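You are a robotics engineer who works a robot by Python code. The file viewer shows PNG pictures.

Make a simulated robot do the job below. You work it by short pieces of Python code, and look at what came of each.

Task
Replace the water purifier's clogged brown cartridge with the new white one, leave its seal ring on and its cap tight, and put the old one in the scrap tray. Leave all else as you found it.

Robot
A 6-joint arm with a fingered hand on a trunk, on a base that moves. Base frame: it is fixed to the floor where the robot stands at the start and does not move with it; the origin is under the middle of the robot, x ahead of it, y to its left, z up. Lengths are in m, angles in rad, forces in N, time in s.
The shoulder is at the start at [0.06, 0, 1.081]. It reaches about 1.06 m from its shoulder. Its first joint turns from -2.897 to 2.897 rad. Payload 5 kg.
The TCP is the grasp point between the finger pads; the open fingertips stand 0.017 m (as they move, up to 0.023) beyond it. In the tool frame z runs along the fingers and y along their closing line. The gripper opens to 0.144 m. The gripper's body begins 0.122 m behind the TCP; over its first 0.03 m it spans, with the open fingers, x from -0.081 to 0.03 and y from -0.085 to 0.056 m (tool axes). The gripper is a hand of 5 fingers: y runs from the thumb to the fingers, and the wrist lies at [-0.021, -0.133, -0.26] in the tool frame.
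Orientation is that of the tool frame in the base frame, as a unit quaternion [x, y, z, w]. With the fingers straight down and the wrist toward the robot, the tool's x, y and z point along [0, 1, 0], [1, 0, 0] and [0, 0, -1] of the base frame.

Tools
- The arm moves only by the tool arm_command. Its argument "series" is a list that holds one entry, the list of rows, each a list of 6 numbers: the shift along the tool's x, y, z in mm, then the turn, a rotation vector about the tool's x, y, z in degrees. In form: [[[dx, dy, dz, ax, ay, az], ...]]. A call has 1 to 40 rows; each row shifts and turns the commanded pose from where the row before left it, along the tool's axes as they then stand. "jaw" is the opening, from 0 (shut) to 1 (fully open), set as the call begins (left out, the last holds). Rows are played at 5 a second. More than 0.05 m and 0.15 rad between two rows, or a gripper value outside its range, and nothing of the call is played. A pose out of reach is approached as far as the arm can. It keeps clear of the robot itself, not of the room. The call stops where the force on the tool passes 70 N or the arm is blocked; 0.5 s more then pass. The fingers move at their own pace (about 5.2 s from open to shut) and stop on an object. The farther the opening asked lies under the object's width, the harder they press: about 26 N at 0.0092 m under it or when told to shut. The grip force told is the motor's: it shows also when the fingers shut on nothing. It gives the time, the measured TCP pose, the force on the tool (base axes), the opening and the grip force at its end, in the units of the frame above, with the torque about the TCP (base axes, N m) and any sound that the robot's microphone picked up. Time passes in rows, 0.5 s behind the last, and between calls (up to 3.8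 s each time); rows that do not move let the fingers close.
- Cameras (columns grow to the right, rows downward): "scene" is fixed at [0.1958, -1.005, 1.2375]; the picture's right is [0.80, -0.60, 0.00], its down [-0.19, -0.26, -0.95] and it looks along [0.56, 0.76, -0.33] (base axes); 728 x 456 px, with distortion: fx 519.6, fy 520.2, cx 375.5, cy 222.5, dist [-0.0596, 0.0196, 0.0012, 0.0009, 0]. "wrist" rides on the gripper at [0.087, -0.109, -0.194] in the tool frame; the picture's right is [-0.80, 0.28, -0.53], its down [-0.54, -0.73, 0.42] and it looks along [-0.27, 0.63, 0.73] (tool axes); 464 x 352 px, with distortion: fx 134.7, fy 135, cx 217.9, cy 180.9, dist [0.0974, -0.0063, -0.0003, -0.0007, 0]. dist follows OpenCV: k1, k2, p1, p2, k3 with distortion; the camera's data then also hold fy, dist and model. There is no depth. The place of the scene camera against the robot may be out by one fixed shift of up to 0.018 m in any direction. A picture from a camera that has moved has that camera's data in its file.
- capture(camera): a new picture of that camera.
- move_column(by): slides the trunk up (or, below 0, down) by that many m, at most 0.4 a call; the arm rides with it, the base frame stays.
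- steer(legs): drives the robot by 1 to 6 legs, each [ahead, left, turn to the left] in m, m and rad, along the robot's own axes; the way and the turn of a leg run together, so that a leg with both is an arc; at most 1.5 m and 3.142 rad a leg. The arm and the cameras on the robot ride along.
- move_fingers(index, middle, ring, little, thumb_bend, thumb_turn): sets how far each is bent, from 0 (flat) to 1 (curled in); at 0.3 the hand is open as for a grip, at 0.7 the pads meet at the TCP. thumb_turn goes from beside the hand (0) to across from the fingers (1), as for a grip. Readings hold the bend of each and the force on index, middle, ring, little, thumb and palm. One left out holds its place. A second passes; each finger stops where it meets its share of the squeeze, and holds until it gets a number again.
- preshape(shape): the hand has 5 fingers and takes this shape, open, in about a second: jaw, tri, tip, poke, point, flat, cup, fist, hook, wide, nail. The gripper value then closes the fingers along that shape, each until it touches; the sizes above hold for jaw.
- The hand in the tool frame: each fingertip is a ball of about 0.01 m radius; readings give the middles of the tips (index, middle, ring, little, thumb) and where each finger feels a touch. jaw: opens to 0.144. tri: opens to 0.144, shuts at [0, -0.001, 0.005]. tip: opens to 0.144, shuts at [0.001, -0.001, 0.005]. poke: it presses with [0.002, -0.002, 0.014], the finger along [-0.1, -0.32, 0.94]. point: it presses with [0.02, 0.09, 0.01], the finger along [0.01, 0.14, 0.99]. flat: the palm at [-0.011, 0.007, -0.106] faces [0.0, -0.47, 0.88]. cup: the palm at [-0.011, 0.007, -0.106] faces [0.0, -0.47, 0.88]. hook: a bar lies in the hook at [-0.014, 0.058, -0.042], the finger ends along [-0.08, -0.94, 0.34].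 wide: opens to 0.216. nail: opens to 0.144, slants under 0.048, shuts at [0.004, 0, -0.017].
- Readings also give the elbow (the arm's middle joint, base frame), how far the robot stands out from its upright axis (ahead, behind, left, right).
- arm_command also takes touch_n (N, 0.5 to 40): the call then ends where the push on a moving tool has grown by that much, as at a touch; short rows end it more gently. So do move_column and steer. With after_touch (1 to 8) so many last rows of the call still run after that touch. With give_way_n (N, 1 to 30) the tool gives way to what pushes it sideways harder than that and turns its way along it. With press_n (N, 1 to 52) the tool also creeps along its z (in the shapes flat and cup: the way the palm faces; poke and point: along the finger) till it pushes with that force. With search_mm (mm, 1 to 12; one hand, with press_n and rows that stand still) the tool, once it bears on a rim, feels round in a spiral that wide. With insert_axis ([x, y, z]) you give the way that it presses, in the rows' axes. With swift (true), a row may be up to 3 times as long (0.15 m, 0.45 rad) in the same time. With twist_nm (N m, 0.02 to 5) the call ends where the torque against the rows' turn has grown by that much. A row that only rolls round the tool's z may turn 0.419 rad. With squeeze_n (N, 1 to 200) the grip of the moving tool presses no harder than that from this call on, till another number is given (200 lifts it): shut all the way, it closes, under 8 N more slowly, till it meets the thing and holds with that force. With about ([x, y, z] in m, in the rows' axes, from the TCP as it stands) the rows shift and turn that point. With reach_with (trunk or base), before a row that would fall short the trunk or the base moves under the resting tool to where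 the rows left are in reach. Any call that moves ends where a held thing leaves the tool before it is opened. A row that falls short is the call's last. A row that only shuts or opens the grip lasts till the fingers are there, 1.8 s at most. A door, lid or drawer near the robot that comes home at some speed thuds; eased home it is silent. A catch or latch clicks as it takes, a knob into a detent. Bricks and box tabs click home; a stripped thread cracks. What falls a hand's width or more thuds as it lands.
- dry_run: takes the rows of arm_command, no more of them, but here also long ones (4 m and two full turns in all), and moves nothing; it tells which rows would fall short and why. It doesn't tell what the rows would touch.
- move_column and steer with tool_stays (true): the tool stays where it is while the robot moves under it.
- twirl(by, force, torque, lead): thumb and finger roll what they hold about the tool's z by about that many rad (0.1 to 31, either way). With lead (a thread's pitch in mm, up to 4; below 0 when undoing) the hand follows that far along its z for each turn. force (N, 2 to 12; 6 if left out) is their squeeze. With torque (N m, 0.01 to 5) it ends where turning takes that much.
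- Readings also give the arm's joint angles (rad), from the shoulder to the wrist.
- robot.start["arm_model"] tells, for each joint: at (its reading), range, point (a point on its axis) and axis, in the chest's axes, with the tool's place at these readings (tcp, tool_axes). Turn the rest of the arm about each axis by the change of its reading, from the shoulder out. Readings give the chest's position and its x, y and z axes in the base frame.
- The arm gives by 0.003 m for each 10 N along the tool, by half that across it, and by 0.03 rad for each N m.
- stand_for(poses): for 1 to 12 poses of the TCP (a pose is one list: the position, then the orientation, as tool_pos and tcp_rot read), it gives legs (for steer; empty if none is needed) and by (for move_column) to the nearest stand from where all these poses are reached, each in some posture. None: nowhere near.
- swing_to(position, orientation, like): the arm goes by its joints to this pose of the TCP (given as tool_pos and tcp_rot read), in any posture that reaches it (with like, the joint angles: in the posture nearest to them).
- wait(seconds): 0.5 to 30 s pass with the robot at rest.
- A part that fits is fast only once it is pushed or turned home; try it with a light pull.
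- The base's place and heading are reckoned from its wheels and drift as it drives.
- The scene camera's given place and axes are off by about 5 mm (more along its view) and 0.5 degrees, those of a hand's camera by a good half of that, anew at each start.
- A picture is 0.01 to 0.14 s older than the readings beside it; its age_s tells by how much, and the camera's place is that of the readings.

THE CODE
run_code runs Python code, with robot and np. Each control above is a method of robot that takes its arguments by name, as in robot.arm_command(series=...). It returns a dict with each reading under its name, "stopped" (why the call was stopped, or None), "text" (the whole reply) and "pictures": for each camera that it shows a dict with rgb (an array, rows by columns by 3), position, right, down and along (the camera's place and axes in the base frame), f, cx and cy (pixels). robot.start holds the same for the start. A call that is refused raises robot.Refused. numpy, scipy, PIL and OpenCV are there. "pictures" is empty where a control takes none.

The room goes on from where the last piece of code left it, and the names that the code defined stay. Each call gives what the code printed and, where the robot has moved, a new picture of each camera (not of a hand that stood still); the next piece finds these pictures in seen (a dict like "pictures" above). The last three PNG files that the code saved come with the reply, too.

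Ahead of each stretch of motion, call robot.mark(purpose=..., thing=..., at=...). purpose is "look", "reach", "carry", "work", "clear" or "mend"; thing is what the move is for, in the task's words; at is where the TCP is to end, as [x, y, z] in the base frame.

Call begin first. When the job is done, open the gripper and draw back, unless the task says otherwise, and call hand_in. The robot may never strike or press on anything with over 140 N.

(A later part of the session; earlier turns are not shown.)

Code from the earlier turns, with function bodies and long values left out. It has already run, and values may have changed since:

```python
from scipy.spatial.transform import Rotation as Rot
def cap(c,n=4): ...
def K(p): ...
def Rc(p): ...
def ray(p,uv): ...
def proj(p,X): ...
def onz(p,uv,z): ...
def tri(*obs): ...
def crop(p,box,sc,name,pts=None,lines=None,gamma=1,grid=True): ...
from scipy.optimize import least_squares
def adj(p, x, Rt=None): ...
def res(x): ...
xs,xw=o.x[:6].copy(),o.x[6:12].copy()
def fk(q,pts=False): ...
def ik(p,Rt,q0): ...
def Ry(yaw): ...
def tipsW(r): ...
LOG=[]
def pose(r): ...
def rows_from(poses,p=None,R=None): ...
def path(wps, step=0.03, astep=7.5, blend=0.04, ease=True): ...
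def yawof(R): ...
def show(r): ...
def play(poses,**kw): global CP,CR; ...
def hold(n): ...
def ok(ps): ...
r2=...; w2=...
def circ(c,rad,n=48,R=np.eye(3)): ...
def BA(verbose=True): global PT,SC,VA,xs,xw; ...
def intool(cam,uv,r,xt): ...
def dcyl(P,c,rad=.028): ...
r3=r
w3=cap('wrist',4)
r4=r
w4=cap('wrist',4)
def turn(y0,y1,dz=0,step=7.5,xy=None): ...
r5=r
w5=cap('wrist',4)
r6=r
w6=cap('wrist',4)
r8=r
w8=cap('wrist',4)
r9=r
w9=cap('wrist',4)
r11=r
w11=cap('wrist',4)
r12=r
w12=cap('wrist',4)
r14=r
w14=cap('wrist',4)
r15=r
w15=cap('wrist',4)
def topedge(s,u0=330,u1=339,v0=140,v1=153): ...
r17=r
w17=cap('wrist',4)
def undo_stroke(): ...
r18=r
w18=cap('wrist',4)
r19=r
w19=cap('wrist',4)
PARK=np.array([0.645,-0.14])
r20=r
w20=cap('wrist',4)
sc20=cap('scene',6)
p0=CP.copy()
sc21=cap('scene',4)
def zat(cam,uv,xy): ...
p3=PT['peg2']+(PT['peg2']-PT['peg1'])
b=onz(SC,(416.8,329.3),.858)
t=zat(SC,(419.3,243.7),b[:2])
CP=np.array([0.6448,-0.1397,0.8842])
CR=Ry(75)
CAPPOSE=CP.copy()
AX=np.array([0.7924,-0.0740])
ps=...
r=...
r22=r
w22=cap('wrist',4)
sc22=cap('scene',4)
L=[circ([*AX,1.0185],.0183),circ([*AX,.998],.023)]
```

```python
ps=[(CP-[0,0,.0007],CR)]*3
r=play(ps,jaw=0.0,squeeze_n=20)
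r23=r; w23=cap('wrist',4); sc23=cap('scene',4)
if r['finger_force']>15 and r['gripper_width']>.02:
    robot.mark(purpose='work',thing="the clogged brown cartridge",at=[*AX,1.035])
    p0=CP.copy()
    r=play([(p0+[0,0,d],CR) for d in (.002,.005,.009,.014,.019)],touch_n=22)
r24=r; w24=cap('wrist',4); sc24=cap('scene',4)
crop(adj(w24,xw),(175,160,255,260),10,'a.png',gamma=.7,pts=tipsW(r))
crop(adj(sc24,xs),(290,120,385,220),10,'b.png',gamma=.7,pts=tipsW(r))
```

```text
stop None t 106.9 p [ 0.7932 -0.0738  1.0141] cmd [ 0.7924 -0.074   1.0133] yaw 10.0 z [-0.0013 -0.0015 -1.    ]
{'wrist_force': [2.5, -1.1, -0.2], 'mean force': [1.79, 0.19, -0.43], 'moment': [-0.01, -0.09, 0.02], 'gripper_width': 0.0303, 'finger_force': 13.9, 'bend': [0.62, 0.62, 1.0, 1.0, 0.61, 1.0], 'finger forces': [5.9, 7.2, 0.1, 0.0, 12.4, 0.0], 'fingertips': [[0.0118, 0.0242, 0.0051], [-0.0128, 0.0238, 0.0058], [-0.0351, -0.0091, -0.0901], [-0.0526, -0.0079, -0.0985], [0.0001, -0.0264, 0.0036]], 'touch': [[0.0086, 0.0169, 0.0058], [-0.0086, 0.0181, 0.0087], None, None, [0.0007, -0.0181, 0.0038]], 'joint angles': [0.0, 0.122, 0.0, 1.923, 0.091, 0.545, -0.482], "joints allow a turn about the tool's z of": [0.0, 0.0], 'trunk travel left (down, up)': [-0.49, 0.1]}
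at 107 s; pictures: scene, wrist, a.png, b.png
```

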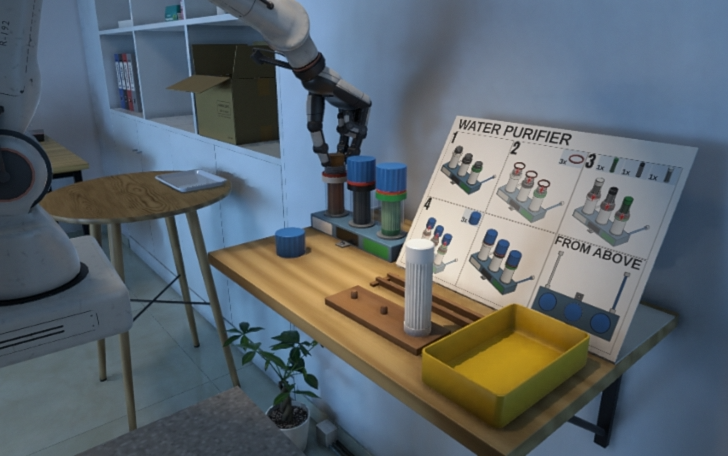

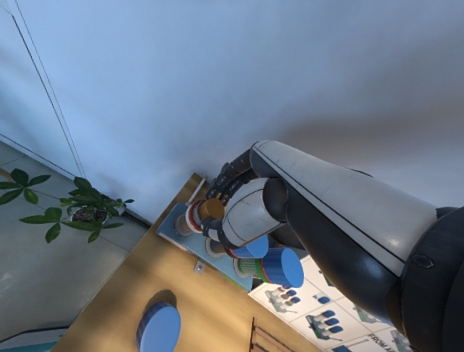

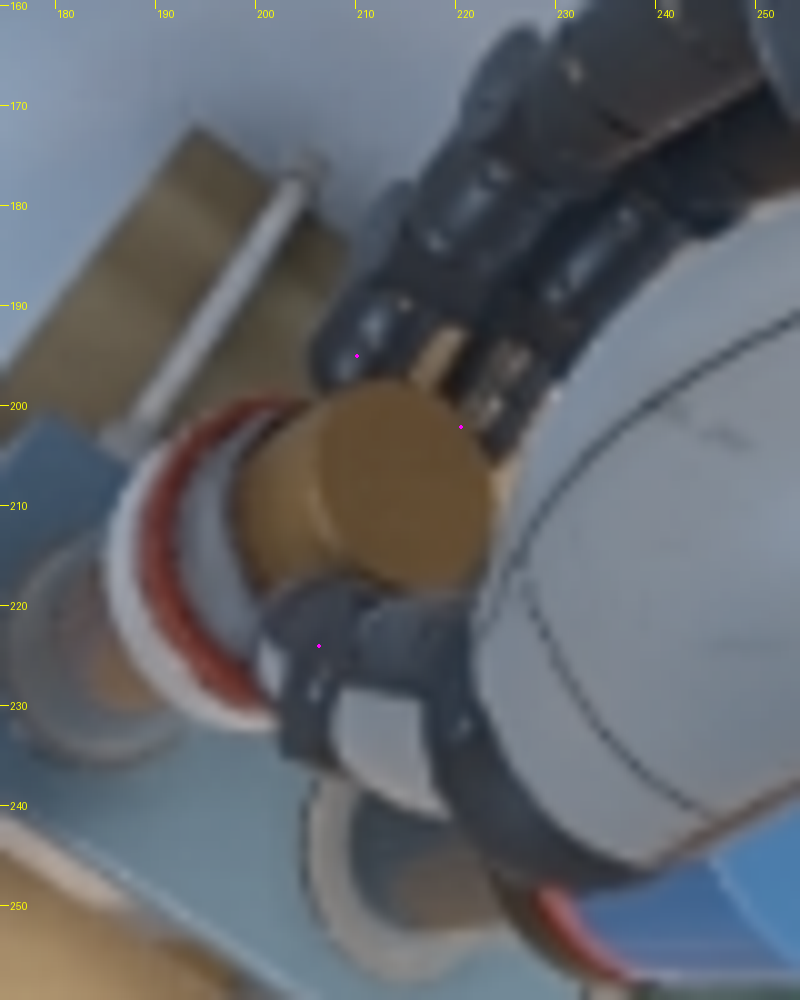

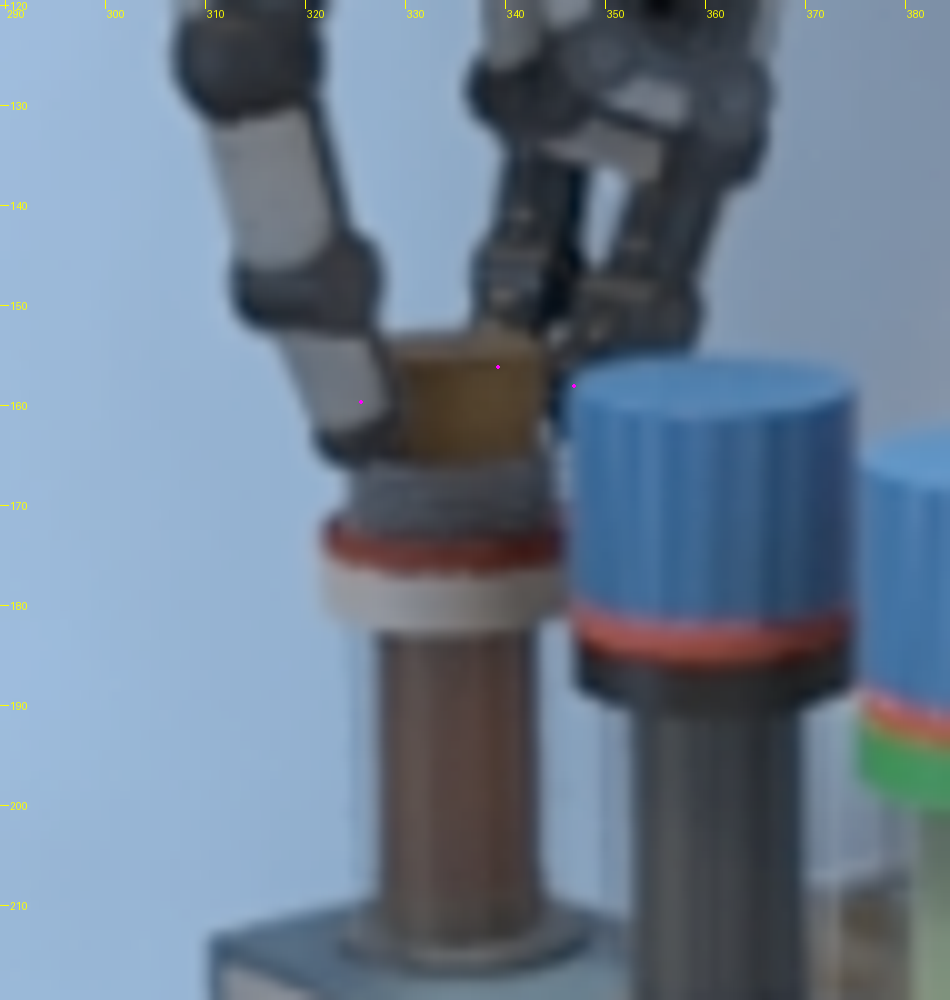

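```python
robot.mark(purpose='work',thing="the clogged brown cartridge",at=[*AX,1.033])
p0=CP.copy()
r=play([(p0+[0,0,d],CR) for d in (.001,.003,.006,.010,.015,.020)],touch_n=18)
r24=r; w24=cap('wrist',4); sc24=cap('scene',4)
crop(adj(w24,xw),(175,160,255,260),10,'a.png',gamma=.7,pts=tipsW(r))
crop(adj(sc24,xs),(290,120,385,220),10,'b.png',gamma=.7,pts=tipsW(r))
for k,uv in dict(FL=(422.5,349.5),FR=(499,395),BR=(589,335),BL=(514,303.5)).items(): print(k,onz(SC,uv,.894))
print(onz(SC,(499,428),.85),zat(SC,(499,395),onz(SC,(499,428),.85)[:2]))
```

```text
stop None t 108.6 p [ 0.7931 -0.0744  1.0332] cmd [ 0.7924 -0.074   1.0333] yaw 9.8 z [-0.0041 -0.0018 -1.    ]
{'wrist_force': [1.0, -0.2, -1.4], 'moment': [-0.02, -0.02, 0.0], 'gripper_width': 0.0291, 'finger_force': 19.5, 'bend': [0.63, 0.63, 1.0, 1.0, 0.61, 1.0], 'finger forces': [8.8, 9.4, 0.1, 0.0, 18.4, 0.1], 'fingertips': [[0.013, 0.0222, 0.0046], [-0.0114, 0.0229, 0.0045], [-0.0351, -0.0057, -0.0925], [-0.0521, -0.0077, -0.1003], [0.0001, -0.0264, 0.0036]], 'touch': [[0.0088, 0.0167, 0.0048], [-0.0083, 0.017, 0.005], None, None, [0.0018, -0.0186, 0.0042]], 'joint angles': [0.0, 0.101, 0.0, 1.895, 0.056, 0.6, -0.473], "joints allow a turn about the tool's z of": [0.0, -1.92], 'trunk travel left (down, up)': [-0.49, 0.1]}
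FL [ 0.5702 -0.6125  0.894 ]
FR [ 0.5762 -0.7256  0.894 ]
BR [ 0.76   -0.7153  0.894 ]
BL [ 0.7524 -0.602   0.894 ]
[ 0.5805 -0.7266  0.85  ] [ 0.5785 -0.7239  0.892 ]
at 109 s; pictures: scene, wrist, a.png, b.png
```

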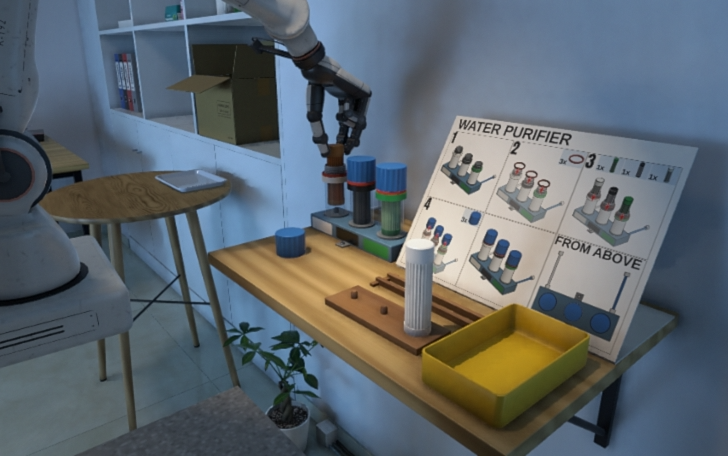

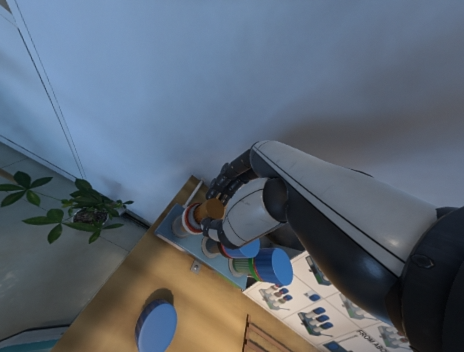

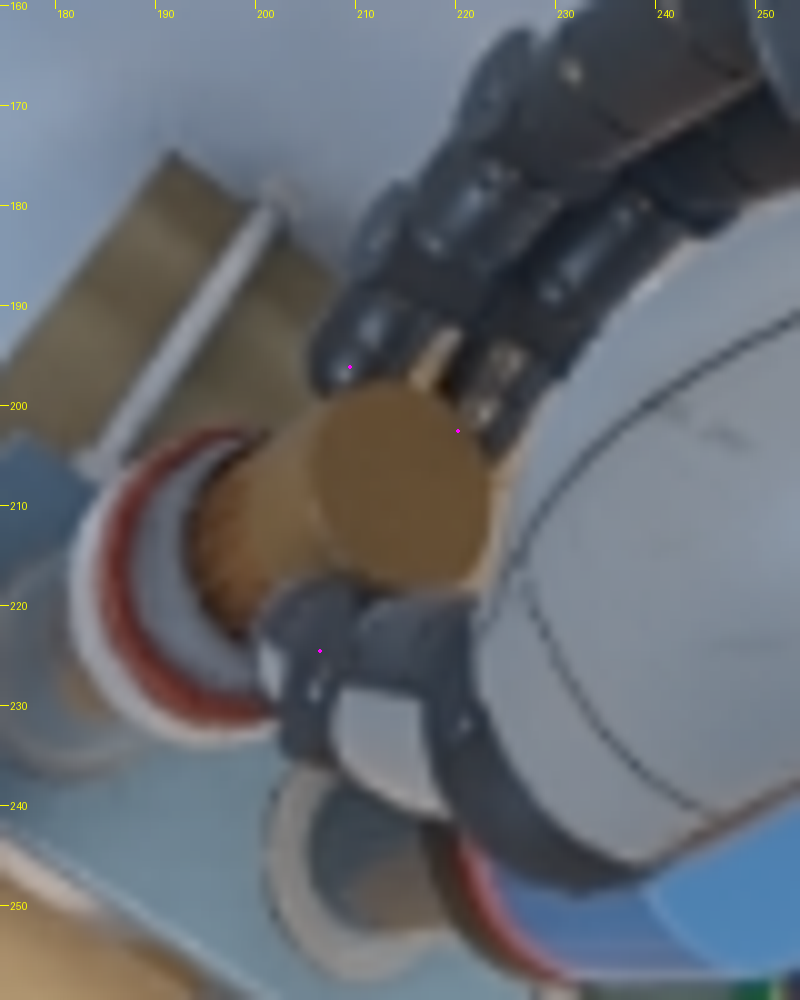

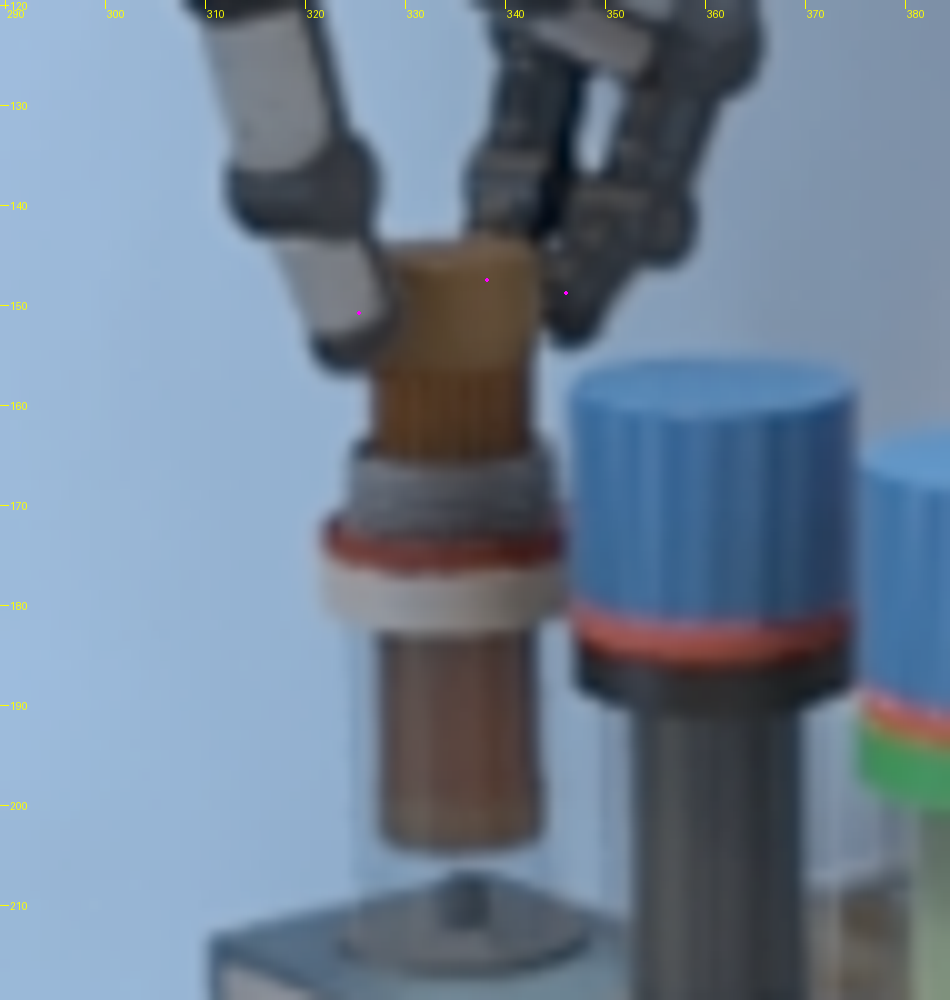

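```python
TR=np.array([0.675,-0.665])
robot.mark(purpose='carry',thing="the old brown cartridge",at=[*TR,0.978])
ps1=[(np.array([*AX,z]),CR) for z in (1.041,1.054,1.07,1.088,1.106,1.124,1.142)]
_cp=CP.copy(); CP=ps1[-1][0]
ps2=path([([*AX,1.165],Ry(10)),([0.715,-0.20,1.165],Ry(0)),([*TR,1.15],Ry(-25)),([*TR,0.992],Ry(-25))],step=.036,blend=.04)
CP=_cp; ps=ps1+ps2
print(np.array([p for p,_ in ps]))
if ok(ps):
    r=play(ps)
r25=r; w25=cap('wrist',6); sc25=cap('scene',6)
crop(adj(w25,xw),(90,130,270,310),6,'a.png',gamma=.7,pts=tipsW(r))
crop(adj(sc25,xs),(390,200,600,430),4.5,'b.png',gamma=.7,pts=tipsW(r))
crop(adj(sc25,xs),(305,135,365,225),11,'c.png',gamma=.7)
```

```text
[[ 0.7924 -0.074   1.041 ]
 [ 0.7924 -0.074   1.054 ]
 [ 0.7924 -0.074   1.07  ]
 [ 0.7924 -0.074   1.088 ]
 [ 0.7924 -0.074   1.106 ]
 [ 0.7924 -0.074   1.124 ]
 [ 0.7924 -0.074   1.142 ]
 [ 0.7923 -0.0741  1.1561]
 [ 0.782  -0.091   1.165 ]
 [ 0.7633 -0.1215  1.165 ]
 [ 0.7445 -0.1519  1.165 ]
 [ 0.7268 -0.1827  1.1649]
 [ 0.7154 -0.2156  1.1644]
 [ 0.7106 -0.2507  1.1634]
 [ 0.7076 -0.2863  1.1622]
 [ 0.7045 -0.3219  1.1611]
 [ 0.7014 -0.3575  1.1599]
 [ 0.6984 -0.3931  1.1588]
 [ 0.6953 -0.4288  1.1576]
 [ 0.6923 -0.4644  1.1565]
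 [ 0.6892 -0.5     1.1553]
 [ 0.6861 -0.5356  1.1542]
 [ 0.6831 -0.5712  1.153 ]
 [ 0.68   -0.6069  1.1519]
 [ 0.6771 -0.6406  1.1489]
 [ 0.6754 -0.6605  1.1325]
 [ 0.675  -0.665   1.1011]
 [ 0.675  -0.665   1.0653]
 [ 0.675  -0.665   1.0296]
 [ 0.675  -0.665   1.0045]
 [ 0.675  -0.665   0.992 ]]
31 every row is in reach
stop None t 115.9 p [ 0.6721 -0.6633  0.9915] cmd [ 0.675 -0.665  0.992] yaw -25.2 z [-0.0005  0.0044 -1.    ]
{'wrist_force': [0.2, -0.2, -1.0], 'moment': [0.01, 0.0, 0.02], 'gripper_width': 0.0299, 'finger_force': 20.4, 'bend': [0.63, 0.63, 1.0, 1.0, 0.61, 1.0], 'finger forces': [10.7, 9.8, 0.1, 0.1, 18.2, 0.0], 'fingertips': [[0.0126, 0.0223, 0.0045], [-0.0114, 0.0229, 0.0045], [-0.0351, -0.0057, -0.0925], [-0.0521, -0.0077, -0.1003], [0.0015, -0.0275, 0.0043]], 'touch': [[0.0093, 0.0174, 0.005], [-0.0085, 0.0167, 0.0047], None, None, [0.0015, -0.0188, 0.003]], 'joint angles': [0.979, 0.538, 0.0, 1.401, 0.295, 0.806, -1.056], "joints allow a turn about the tool's z of": [2.094, -1.047], 'trunk travel left (down, up)': [-0.49, 0.1]}
at 116 s; pictures: scene, wrist, a.png, b.png, c.png
```

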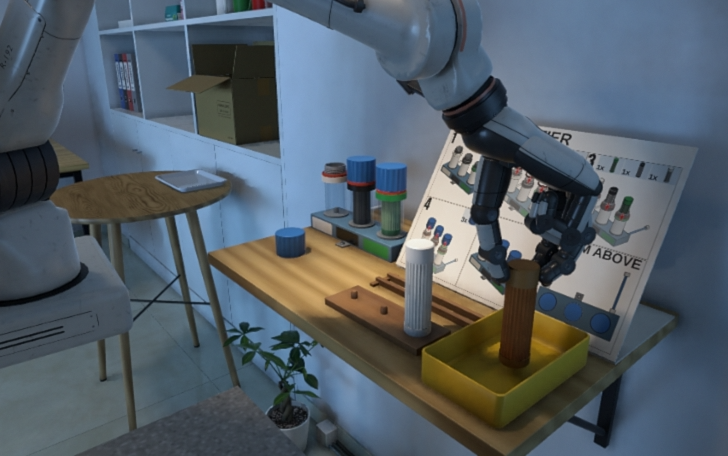

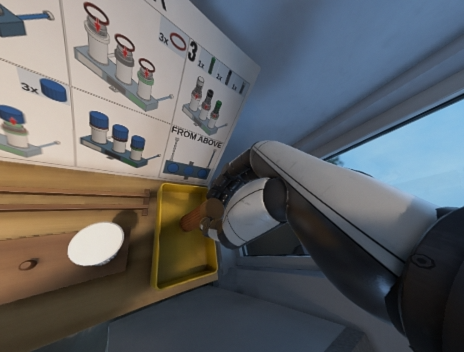

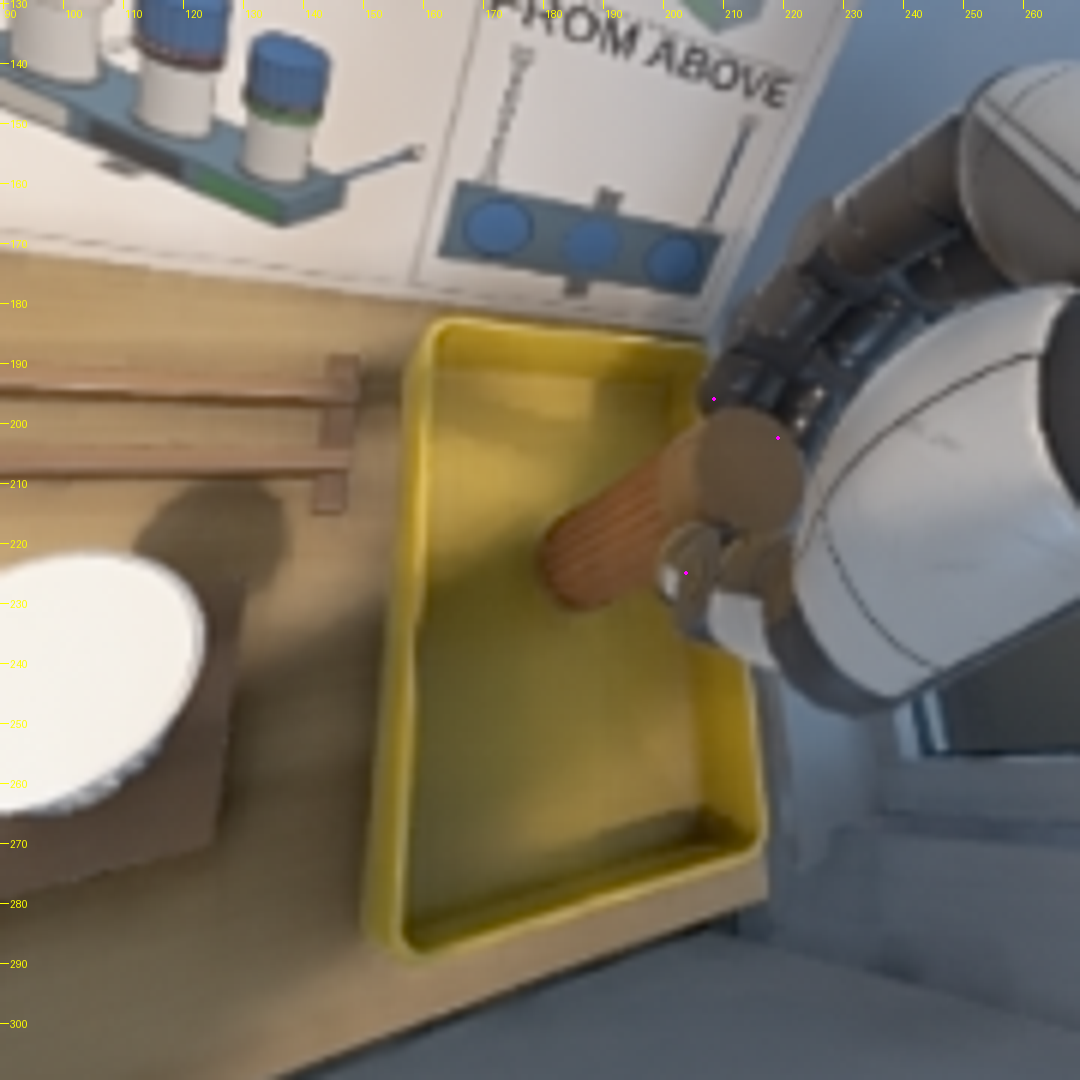

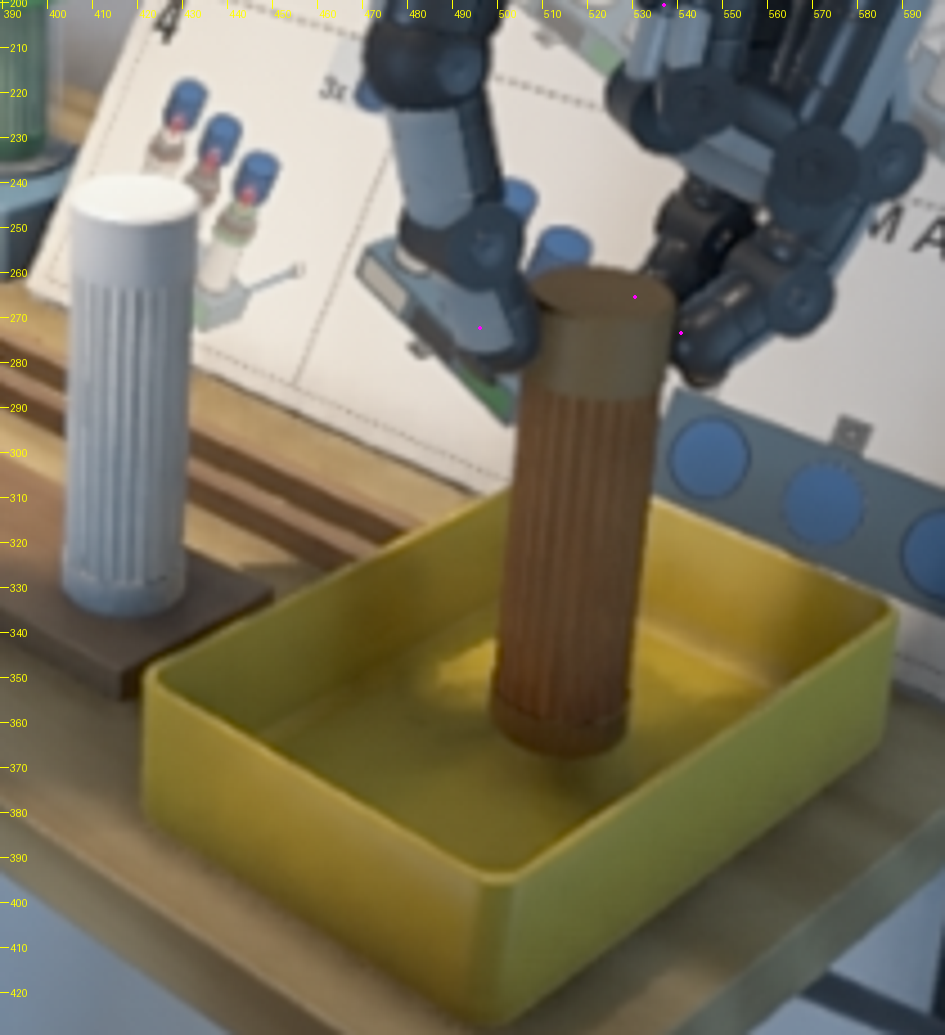

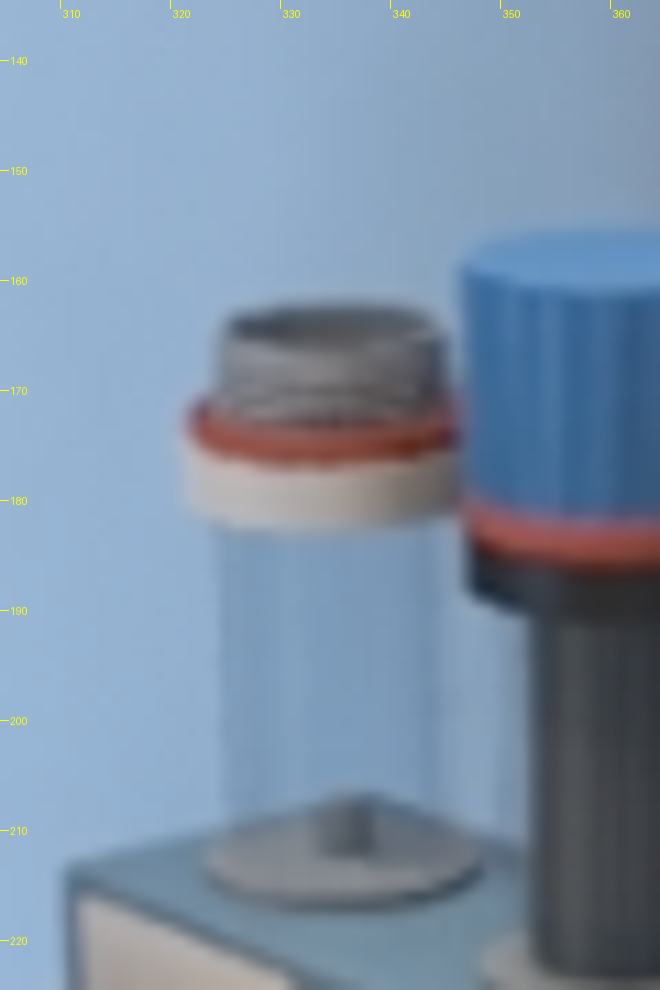

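```python
p0=CP.copy()
r=play([(p0-[0,0,d],CR) for d in (.004,.008,.010,.012,.014,.016,.018,.020,.022)],touch_n=3)
r26=r; w26=cap('wrist',6); sc26=cap('scene',4)
# camera mount from all readings
Ts=[];Rs_=[]
for cp,cr,rr in LOG:
    w_=rr['pictures'].get('wrist')
    if w_ is None: continue
    p,R=pose(rr); Ts.append(R.T@(w_['position']-p)); Rs_.append(Rc(w_)@R)
print(len(Ts))
WV=[(w2,r2),(w3,r3),(w4,r4),(w5,r5),(w6,r6),(w8,r8),(w9,r9),(w11,r11),(w12,r12),(w14,r14),(w15,r15),(w17,r17),(w18,r18),(w19,r19),(w20,r20),(w22,r22),(w23,r23),(w24,r24),(w25,r25),(w26,r26)]
for w_,rr in WV:
    p,R=pose(rr); Ts.append(R.T@(w_['position']-p)); Rs_.append(Rc(w_)@R)
TC=np.mean(Ts,0); RCT=Rot.from_matrix(np.array(Rs_)).mean().as_matrix(); print(TC,np.std(Ts,0))
def campose(w_):
    R=Rot.from_matrix(Rc(w_).T@RCT).as_matrix(); return w_['position']-R@TC,R
for w_,rr in WV:
    p,R=campose(w_); cp=[l[0] for l in LOG if l[2] is rr][0]
    print((p-cp)*1000,(np.array(rr['tool_pos'])-cp)*1000,round(yawof(R),2),R[:2,2])
crop(adj(w25,xw),(10,200,140,300),8,'a.png',gamma=1)
crop(adj(w26,xw),(10,200,140,300),8,'b.png',gamma=1)
```

```text
stop stopped in row 8: the force on the tool changed by as much as was asked; the commanded pose now lies on the row's line, as far along as the tool got t 118.0 p [ 0.6741 -0.6654  0.9779] cmd [ 0.6741 -0.6654  0.9779] yaw -25.2 z [-0.0005  0.0044 -1.    ]
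{'wrist_force': [0.6, 0.4, 2.0], 'moment': [-0.01, 0.02, -0.01], 'gripper_width': 0.0299, 'finger_force': 19.7, 'bend': [0.63, 0.63, 1.0, 1.0, 0.61, 1.0], 'finger forces': [10.7, 10.3, 0.1, 0.0, 18.6, 0.0], 'fingertips': [[0.0126, 0.0223, 0.0045], [-0.0114, 0.0229, 0.0045], [-0.0351, -0.0057, -0.0925], [-0.0521, -0.0077, -0.1003], [0.0015, -0.0275, 0.0043]], 'touch': [[0.0088, 0.0169, 0.0054], [-0.0087, 0.0164, 0.0047], None, None, [0.0009, -0.0188, 0.0044]], 'joint angles': [0.979, 0.553, 0.0, 1.412, 0.318, 0.78, -1.068], "joints allow a turn about the tool's z of": [0.349, -1.047], 'trunk travel left (down, up)': [-0.49, 0.1], 'stopped in row 8': "the force on the tool changed by as much as was asked; the commanded pose now lies on the row's line, as far along as the tool got"}
0
[ 0.0865 -0.1096 -0.1925] [0.0008 0.0008 0.0007]
[-0.323   1.5373 -0.2224] [0.4 1.8 0.7] -64.54 [-0.0012 -0.0038]
[-0.2246  0.5851  0.915 ] [0.0723 0.5752 0.3   ] -44.83 [-0.0022 -0.0009]
[0.1423 0.2129 0.6922] [0.5723 0.2752 0.1   ] -44.88 [-0.0019 -0.0007]
[ 0.134  -0.6069  0.7025] [ 0.7723  0.5752 -0.1   ] 45.44 [ 0.0049 -0.0056]
[-1.0578 -0.6852  0.82  ] [-0.2277 -0.6248  0.2   ] 114.98 [0.0002 0.0014]
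[ 0.4868 -1.792  -0.0655] [-0.4 -0.4  0.5] 114.88 [0.0006 0.0073]
[-0.1791 -0.4694 -0.0974] [0. 0. 0.] 114.73 [-0.0005  0.0037]
[ 0.7327 -0.9121 -0.624 ] [ 0.2 -1.2 -0.5] 50.27 [ 0.0014 -0.0011]
[ 0.4577 -0.8542 -1.0367] [ 1.3 -0.6 -2.2] 114.91 [0.0045 0.0022]
[-0.6022  0.0572 -1.007 ] [-0.2 -2.1 -1.5] 44.71 [ 0.0034 -0.0003]
[-0.0604 -0.5586 -0.67  ] [ 0.6 -0.6 -0.6] 114.92 [0.005  0.0047]
[ 0.2749 -0.349  -2.2044] [-0.1 -1.  -1.1] 115.04 [-0.      0.0013]
[ 1.8713 -0.9864 -0.3052] [ 1.5 -0.5 -1.2] 114.92 [0.0062 0.002 ]
[0.2478 0.0908 3.3739] [1.1 0.3 2.9] 114.83 [-0.0002  0.0026]
[-0.6288  0.1881  0.282 ] [-0.5  0.1  1. ] 74.78 [-0.006  -0.0008]
[ 0.2457  1.7814 -0.4663] [0.5 1.2 1. ] 9.91 [-0.0036  0.0007]
[ 1.1388 -0.3705  0.1718] [0.8 0.2 0.8] 9.91 [-0.0021 -0.0001]
[0.9572 0.1069 0.5666] [ 0.7 -0.4 -0.1] 9.93 [-0.0037  0.0001]
[-2.0506 -1.0145 -0.4381] [-2.9  1.7 -0.5] -25.25 [0.0001 0.0029]
[-1.3697 -0.3096 -0.7037] [0. 0. 0.] -25.39 [-0.0025  0.0038]
at 118 s; pictures: scene, wrist, a.png, b.png
```

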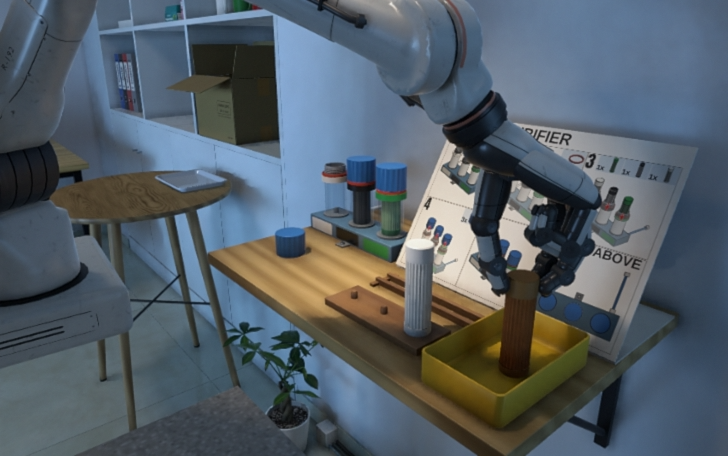

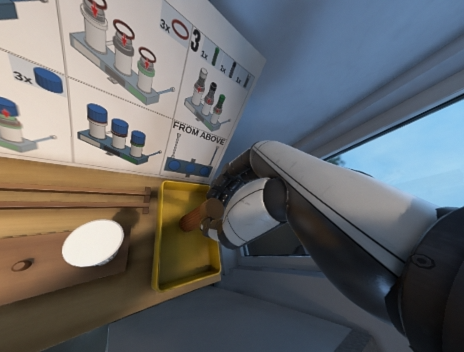

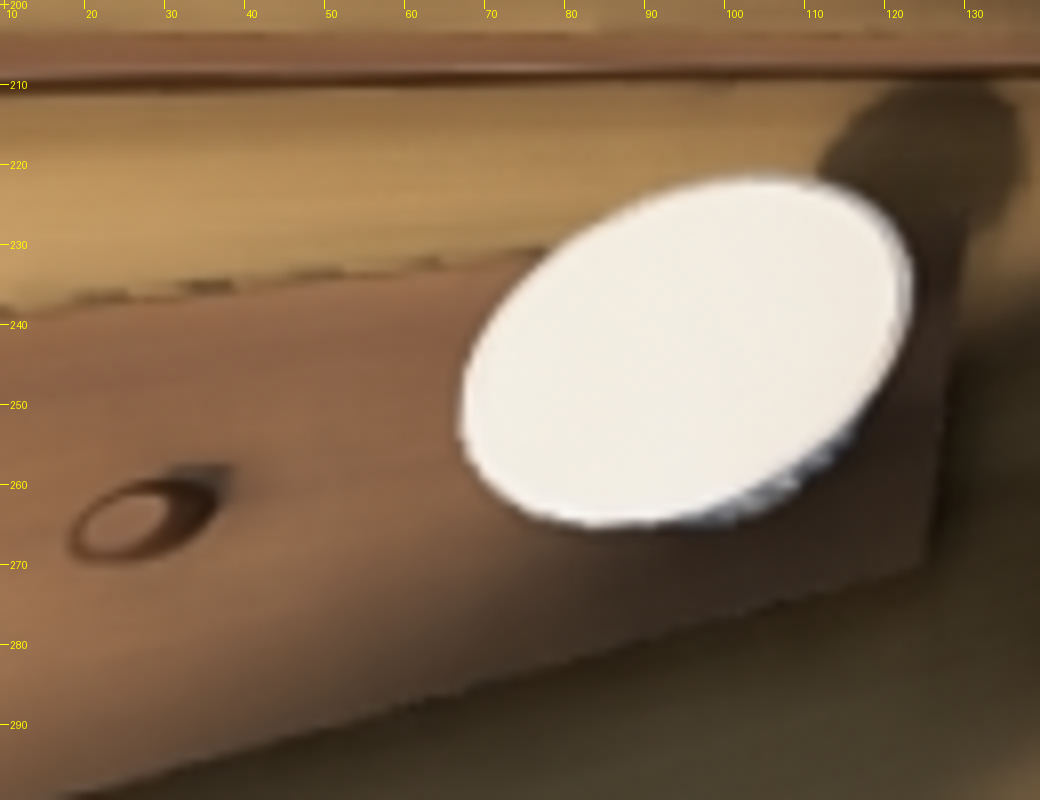

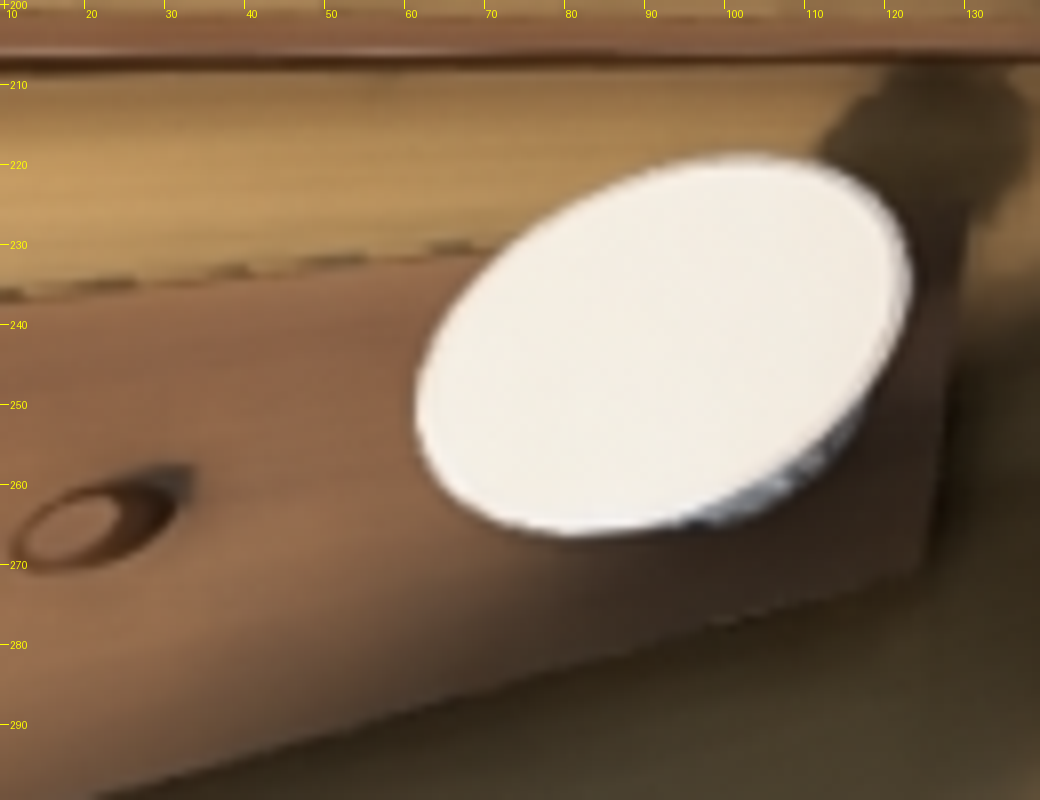

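```python
for w_,bb in((w25,(66.8,221,123.7,265.7)),(w26,(61.3,218.5,123.6,266.5))):
    c=adj(w_,xw)
    def f(x):
        u=proj(c,circ([x[0],x[1],.989],x[2],96)); return np.r_[u.min(0),u.max(0)]-bb
    o=least_squares(f,[.635,-.529,.018],x_scale=.01); print(o.x,o.fun)
CP=np.array([0.6732,-0.6651,0.9776]); CR=Ry(-25.2)
robot.mark(purpose='clear',thing="the old brown cartridge",at=[CP[0],CP[1],1.02])
r=play(hold(1),jaw=0.42)
r27=r; sc27=cap('scene',4)
crop(adj(sc27,xs),(390,200,600,430),4.5,'b.png',gamma=.7,pts=tipsW(r))
```

```text
[ 0.6328 -0.5315  0.0195] [-0.1161  0.184   0.1472 -0.1531]
[ 0.6325 -0.5305  0.0195] [-0.0692  0.1129  0.0894 -0.0927]
stop None t 119.6 p [ 0.6741 -0.6655  0.9775] cmd [ 0.6732 -0.6651  0.9776] yaw -25.2 z [-0.0005  0.0044 -1.    ]
{'wrist_force': [-0.4, 0.0, 0.0], 'mean force': [0.04, 0.08, 0.2], 'moment': [0.02, -0.03, 0.0], 'gripper_width': 0.0606, 'finger_force': 0.0, 'bend': [0.54, 0.53, 0.95, 0.96, 0.53, 1.0], 'finger forces': [0.0, 0.1, 0.0, 0.1, 0.1, 0.1], 'fingertips': [[0.0121, 0.0403, 0.0051], [-0.0125, 0.0397, 0.0059], [-0.0351, -0.0091, -0.0797], [-0.051, -0.0126, -0.0883], [0.0, -0.0424, 0.0045]], 'joint angles': [0.979, 0.553, 0.0, 1.412, 0.319, 0.778, -1.07], "joints allow a turn about the tool's z of": [0.349, -1.047], 'trunk travel left (down, up)': [-0.49, 0.1]}
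at 120 s; pictures: scene, wrist, b.png
```

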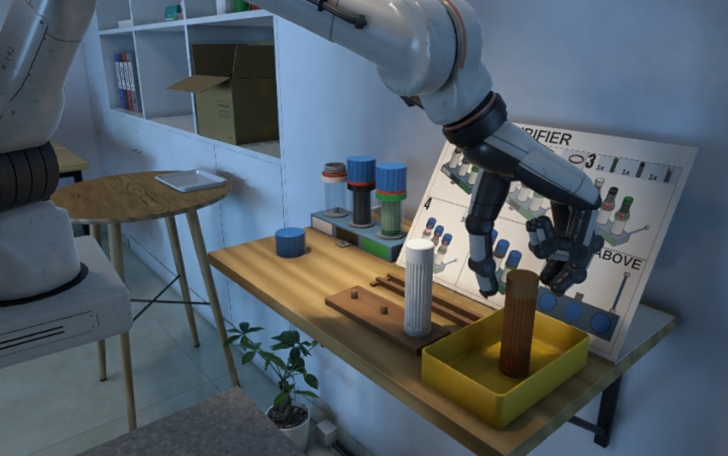

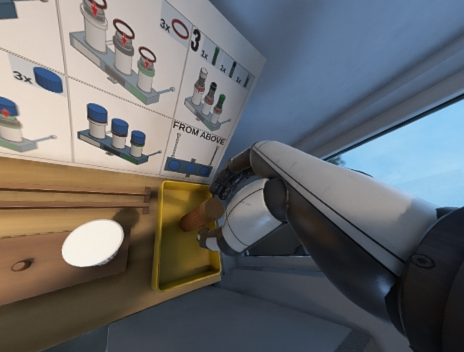

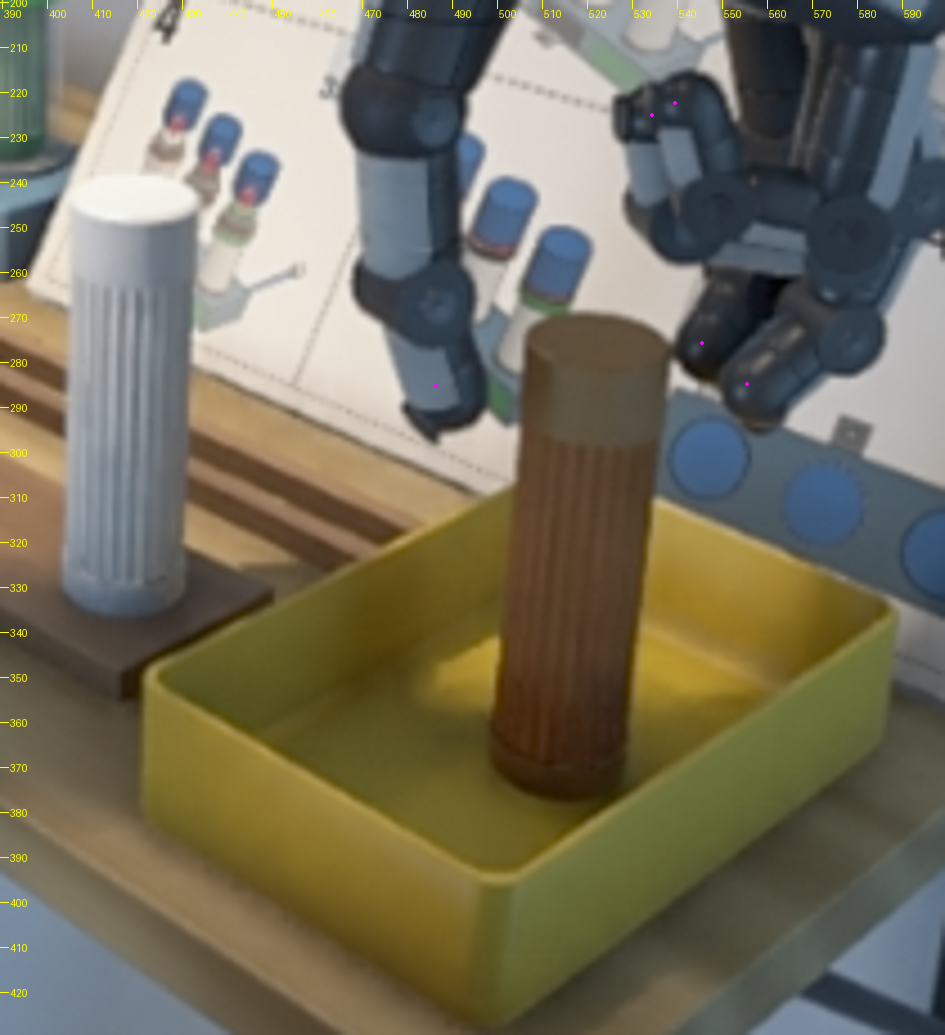

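```python
NW=np.array([0.6330,-0.5308])
print(zat(SC,(419.3,243.8),NW), zat(SC,(522.3,275.7),CP[:2]))
robot.mark(purpose='reach',thing="the new white cartridge",at=[*NW,0.9855])
ps=path([([*CP[:2],1.03],Ry(-25)),([*NW,1.035],Ry(-10)),([*NW,0.9855],Ry(-10))],step=.022,blend=.018)
print(np.array([p for p,_ in ps]))
if ok(ps): r=play(ps)
r28=r; w28=cap('wrist',4); sc28=cap('scene',4)
print(campose(w28))
L=[circ([*NW,.990],.0185),circ([*NW,.86],.0185)]
Lt=[circ(CP+[0,0,.0047],.0185)]
crop(adj(w28,xw),(165,170,245,260),10,'a.png',gamma=1,lines=L,pts=tipsW(r))
crop(adj(sc28,xs),(365,200,475,345),7,'b.png',gamma=.8,lines=L,pts=tipsW(r))
```

```text
[ 0.6332 -0.531   0.9898] [ 0.6749 -0.6674  0.9819]
[[ 0.6732 -0.6651  0.9862]
 [ 0.6732 -0.6651  1.0034]
 [ 0.6725 -0.6629  1.0227]
 [ 0.6685 -0.6493  1.0306]
 [ 0.6623 -0.6287  1.0314]
 [ 0.6561 -0.6081  1.0321]
 [ 0.65   -0.5875  1.0329]
 [ 0.6438 -0.5669  1.0337]
 [ 0.6376 -0.5463  1.0344]
 [ 0.6336 -0.5329  1.0273]
 [ 0.633  -0.5308  1.0081]
 [ 0.633  -0.5308  0.993 ]
 [ 0.633  -0.5308  0.9855]]
13 every row is in reach
stop None t 122.6 p [ 0.6325 -0.53    0.9872] cmd [ 0.633  -0.5308  0.9855] yaw -10.3 z [-0.0026  0.0031 -1.    ]
{'wrist_force': [-0.3, 0.5, 0.5], 'moment': [0.01, -0.01, -0.04], 'gripper_width': 0.0605, 'finger_force': 0.1, 'bend': [0.54, 0.53, 0.95, 0.96, 0.53, 1.0], 'finger forces': [0.0, 0.1, 0.0, 0.1, 0.0, 0.1], 'fingertips': [[0.0121, 0.0403, 0.0051], [-0.0125, 0.0397, 0.0059], [-0.0343, -0.0098, -0.0785], [-0.0515, -0.0111, -0.0881], [0.0, -0.0424, 0.0045]], 'joint angles': [0.941, 0.257, 0.0, 1.822, 0.492, 0.808, -1.438], "joints allow a turn about the tool's z of": [0.349, -1.396], 'trunk travel left (down, up)': [-0.49, 0.1]}
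(array([ 0.6335, -0.5312,  0.9879]), array([[ 0.1771,  0.9842, -0.0021],
       [ 0.9842, -0.1771,  0.    ],
       [-0.0004, -0.002 , -1.    ]]))
at 123 s; pictures: scene, wrist, a.png, b.png
```

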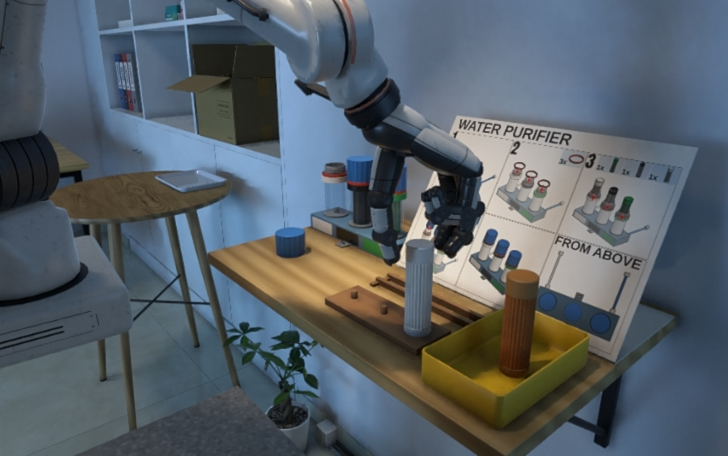

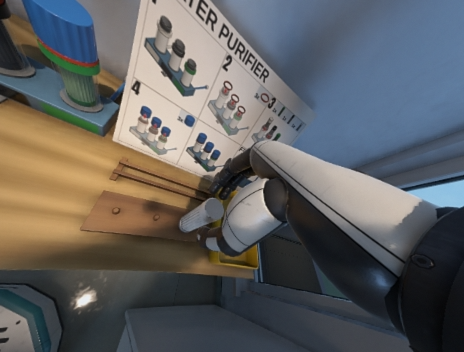

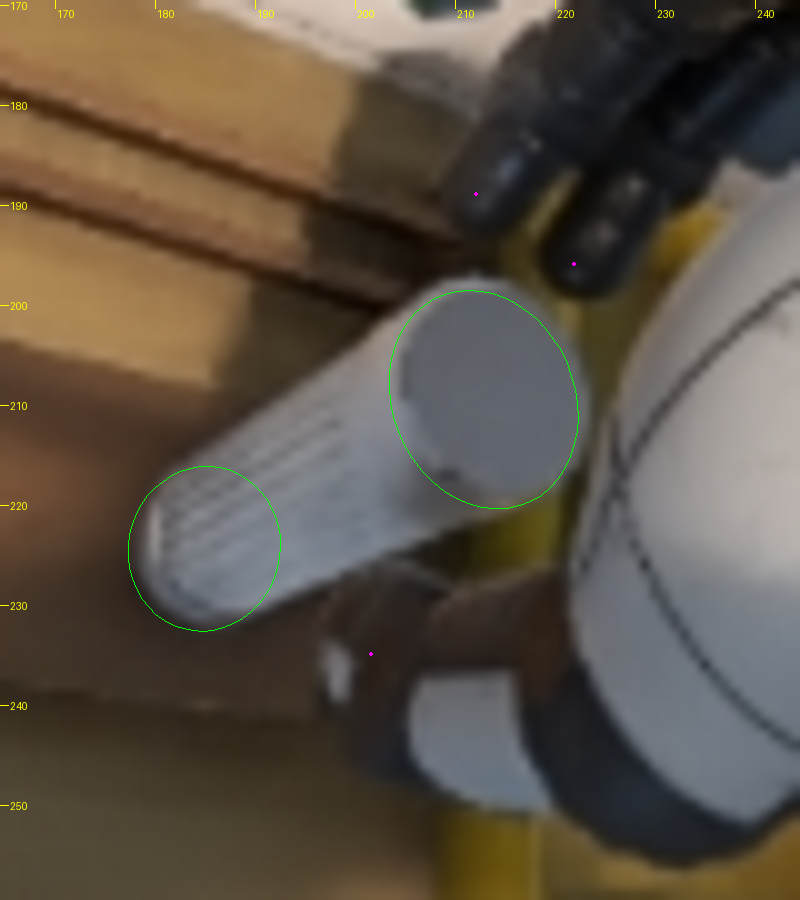

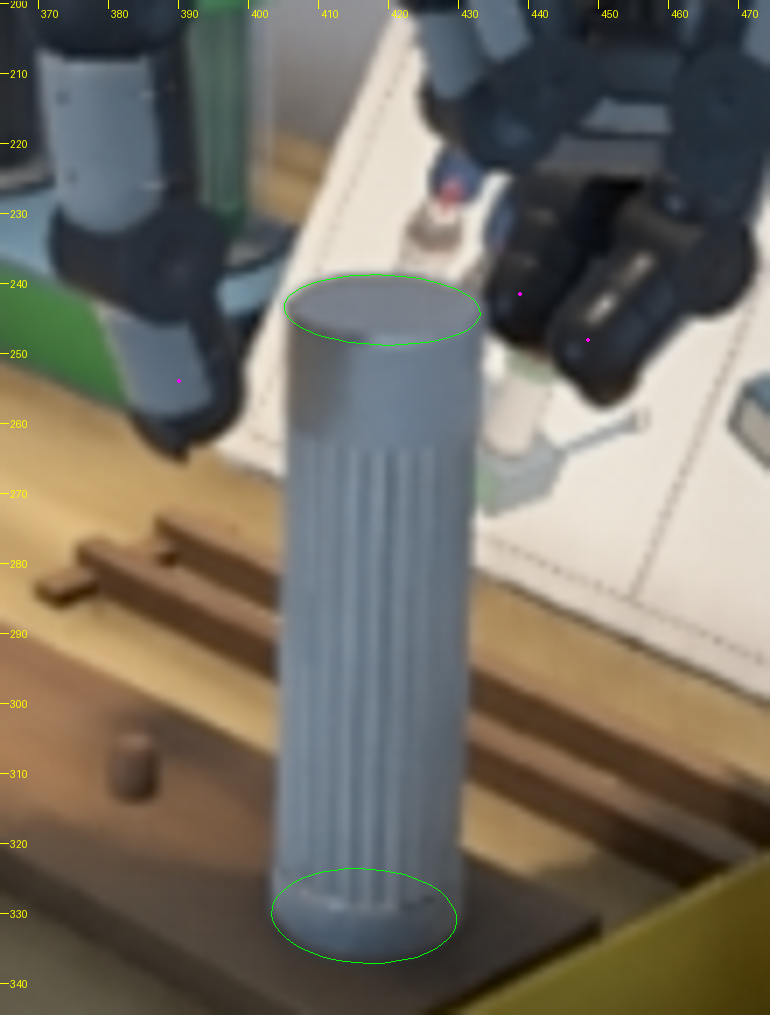

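```python
CP=np.array([0.6330,-0.5307,0.9870])
ps=[(CP+[.0005,.0007,-.002],CR)]*4
r=play(ps,jaw=0.0,squeeze_n=20)
r29=r; w29=cap('wrist',4); sc29=cap('scene',4)
print(campose(w29))
crop(adj(w29,xw),(165,170,245,260),10,'a.png',gamma=1,lines=L,pts=tipsW(r))
crop(adj(sc29,xs),(365,200,475,345),7,'b.png',gamma=.8,lines=L,pts=tipsW(r))
```

```text
stop None t 123.8 p [ 0.6329 -0.5286  0.9854] cmd [ 0.6335 -0.53    0.985 ] yaw -10.3 z [-0.0028  0.0003 -1.    ]
{'wrist_force': [-0.6, 0.0, 0.0], 'mean force': [-0.23, 0.07, -0.24], 'moment': [-0.02, -0.02, 0.0], 'gripper_width': 0.0319, 'finger_force': 0.1, 'bend': [0.61, 0.62, 0.95, 0.96, 0.6, 1.0], 'finger forces': [0.0, 1.2, 0.1, 0.0, 1.4, 0.0], 'fingertips': [[0.0134, 0.0265, 0.0054], [-0.0117, 0.0248, 0.006], [-0.0343, -0.0098, -0.0785], [-0.0515, -0.0111, -0.0881], [0.001, -0.0294, 0.0046]], 'touch': [None, [-0.0094, 0.0159, 0.0062], None, None, [0.0018, -0.0189, 0.0039]], 'joint angles': [0.939, 0.257, 0.0, 1.827, 0.497, 0.803, -1.442], "joints allow a turn about the tool's z of": [0.349, -1.396], 'trunk travel left (down, up)': [-0.49, 0.1]}
(array([ 0.6341, -0.5283,  0.9844]), array([[ 0.1756,  0.9845, -0.001 ],
       [ 0.9845, -0.1756, -0.0001],
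       [-0.0003, -0.0009, -1.    ]]))
at 124 s; pictures: scene, wrist, a.png, b.png
```

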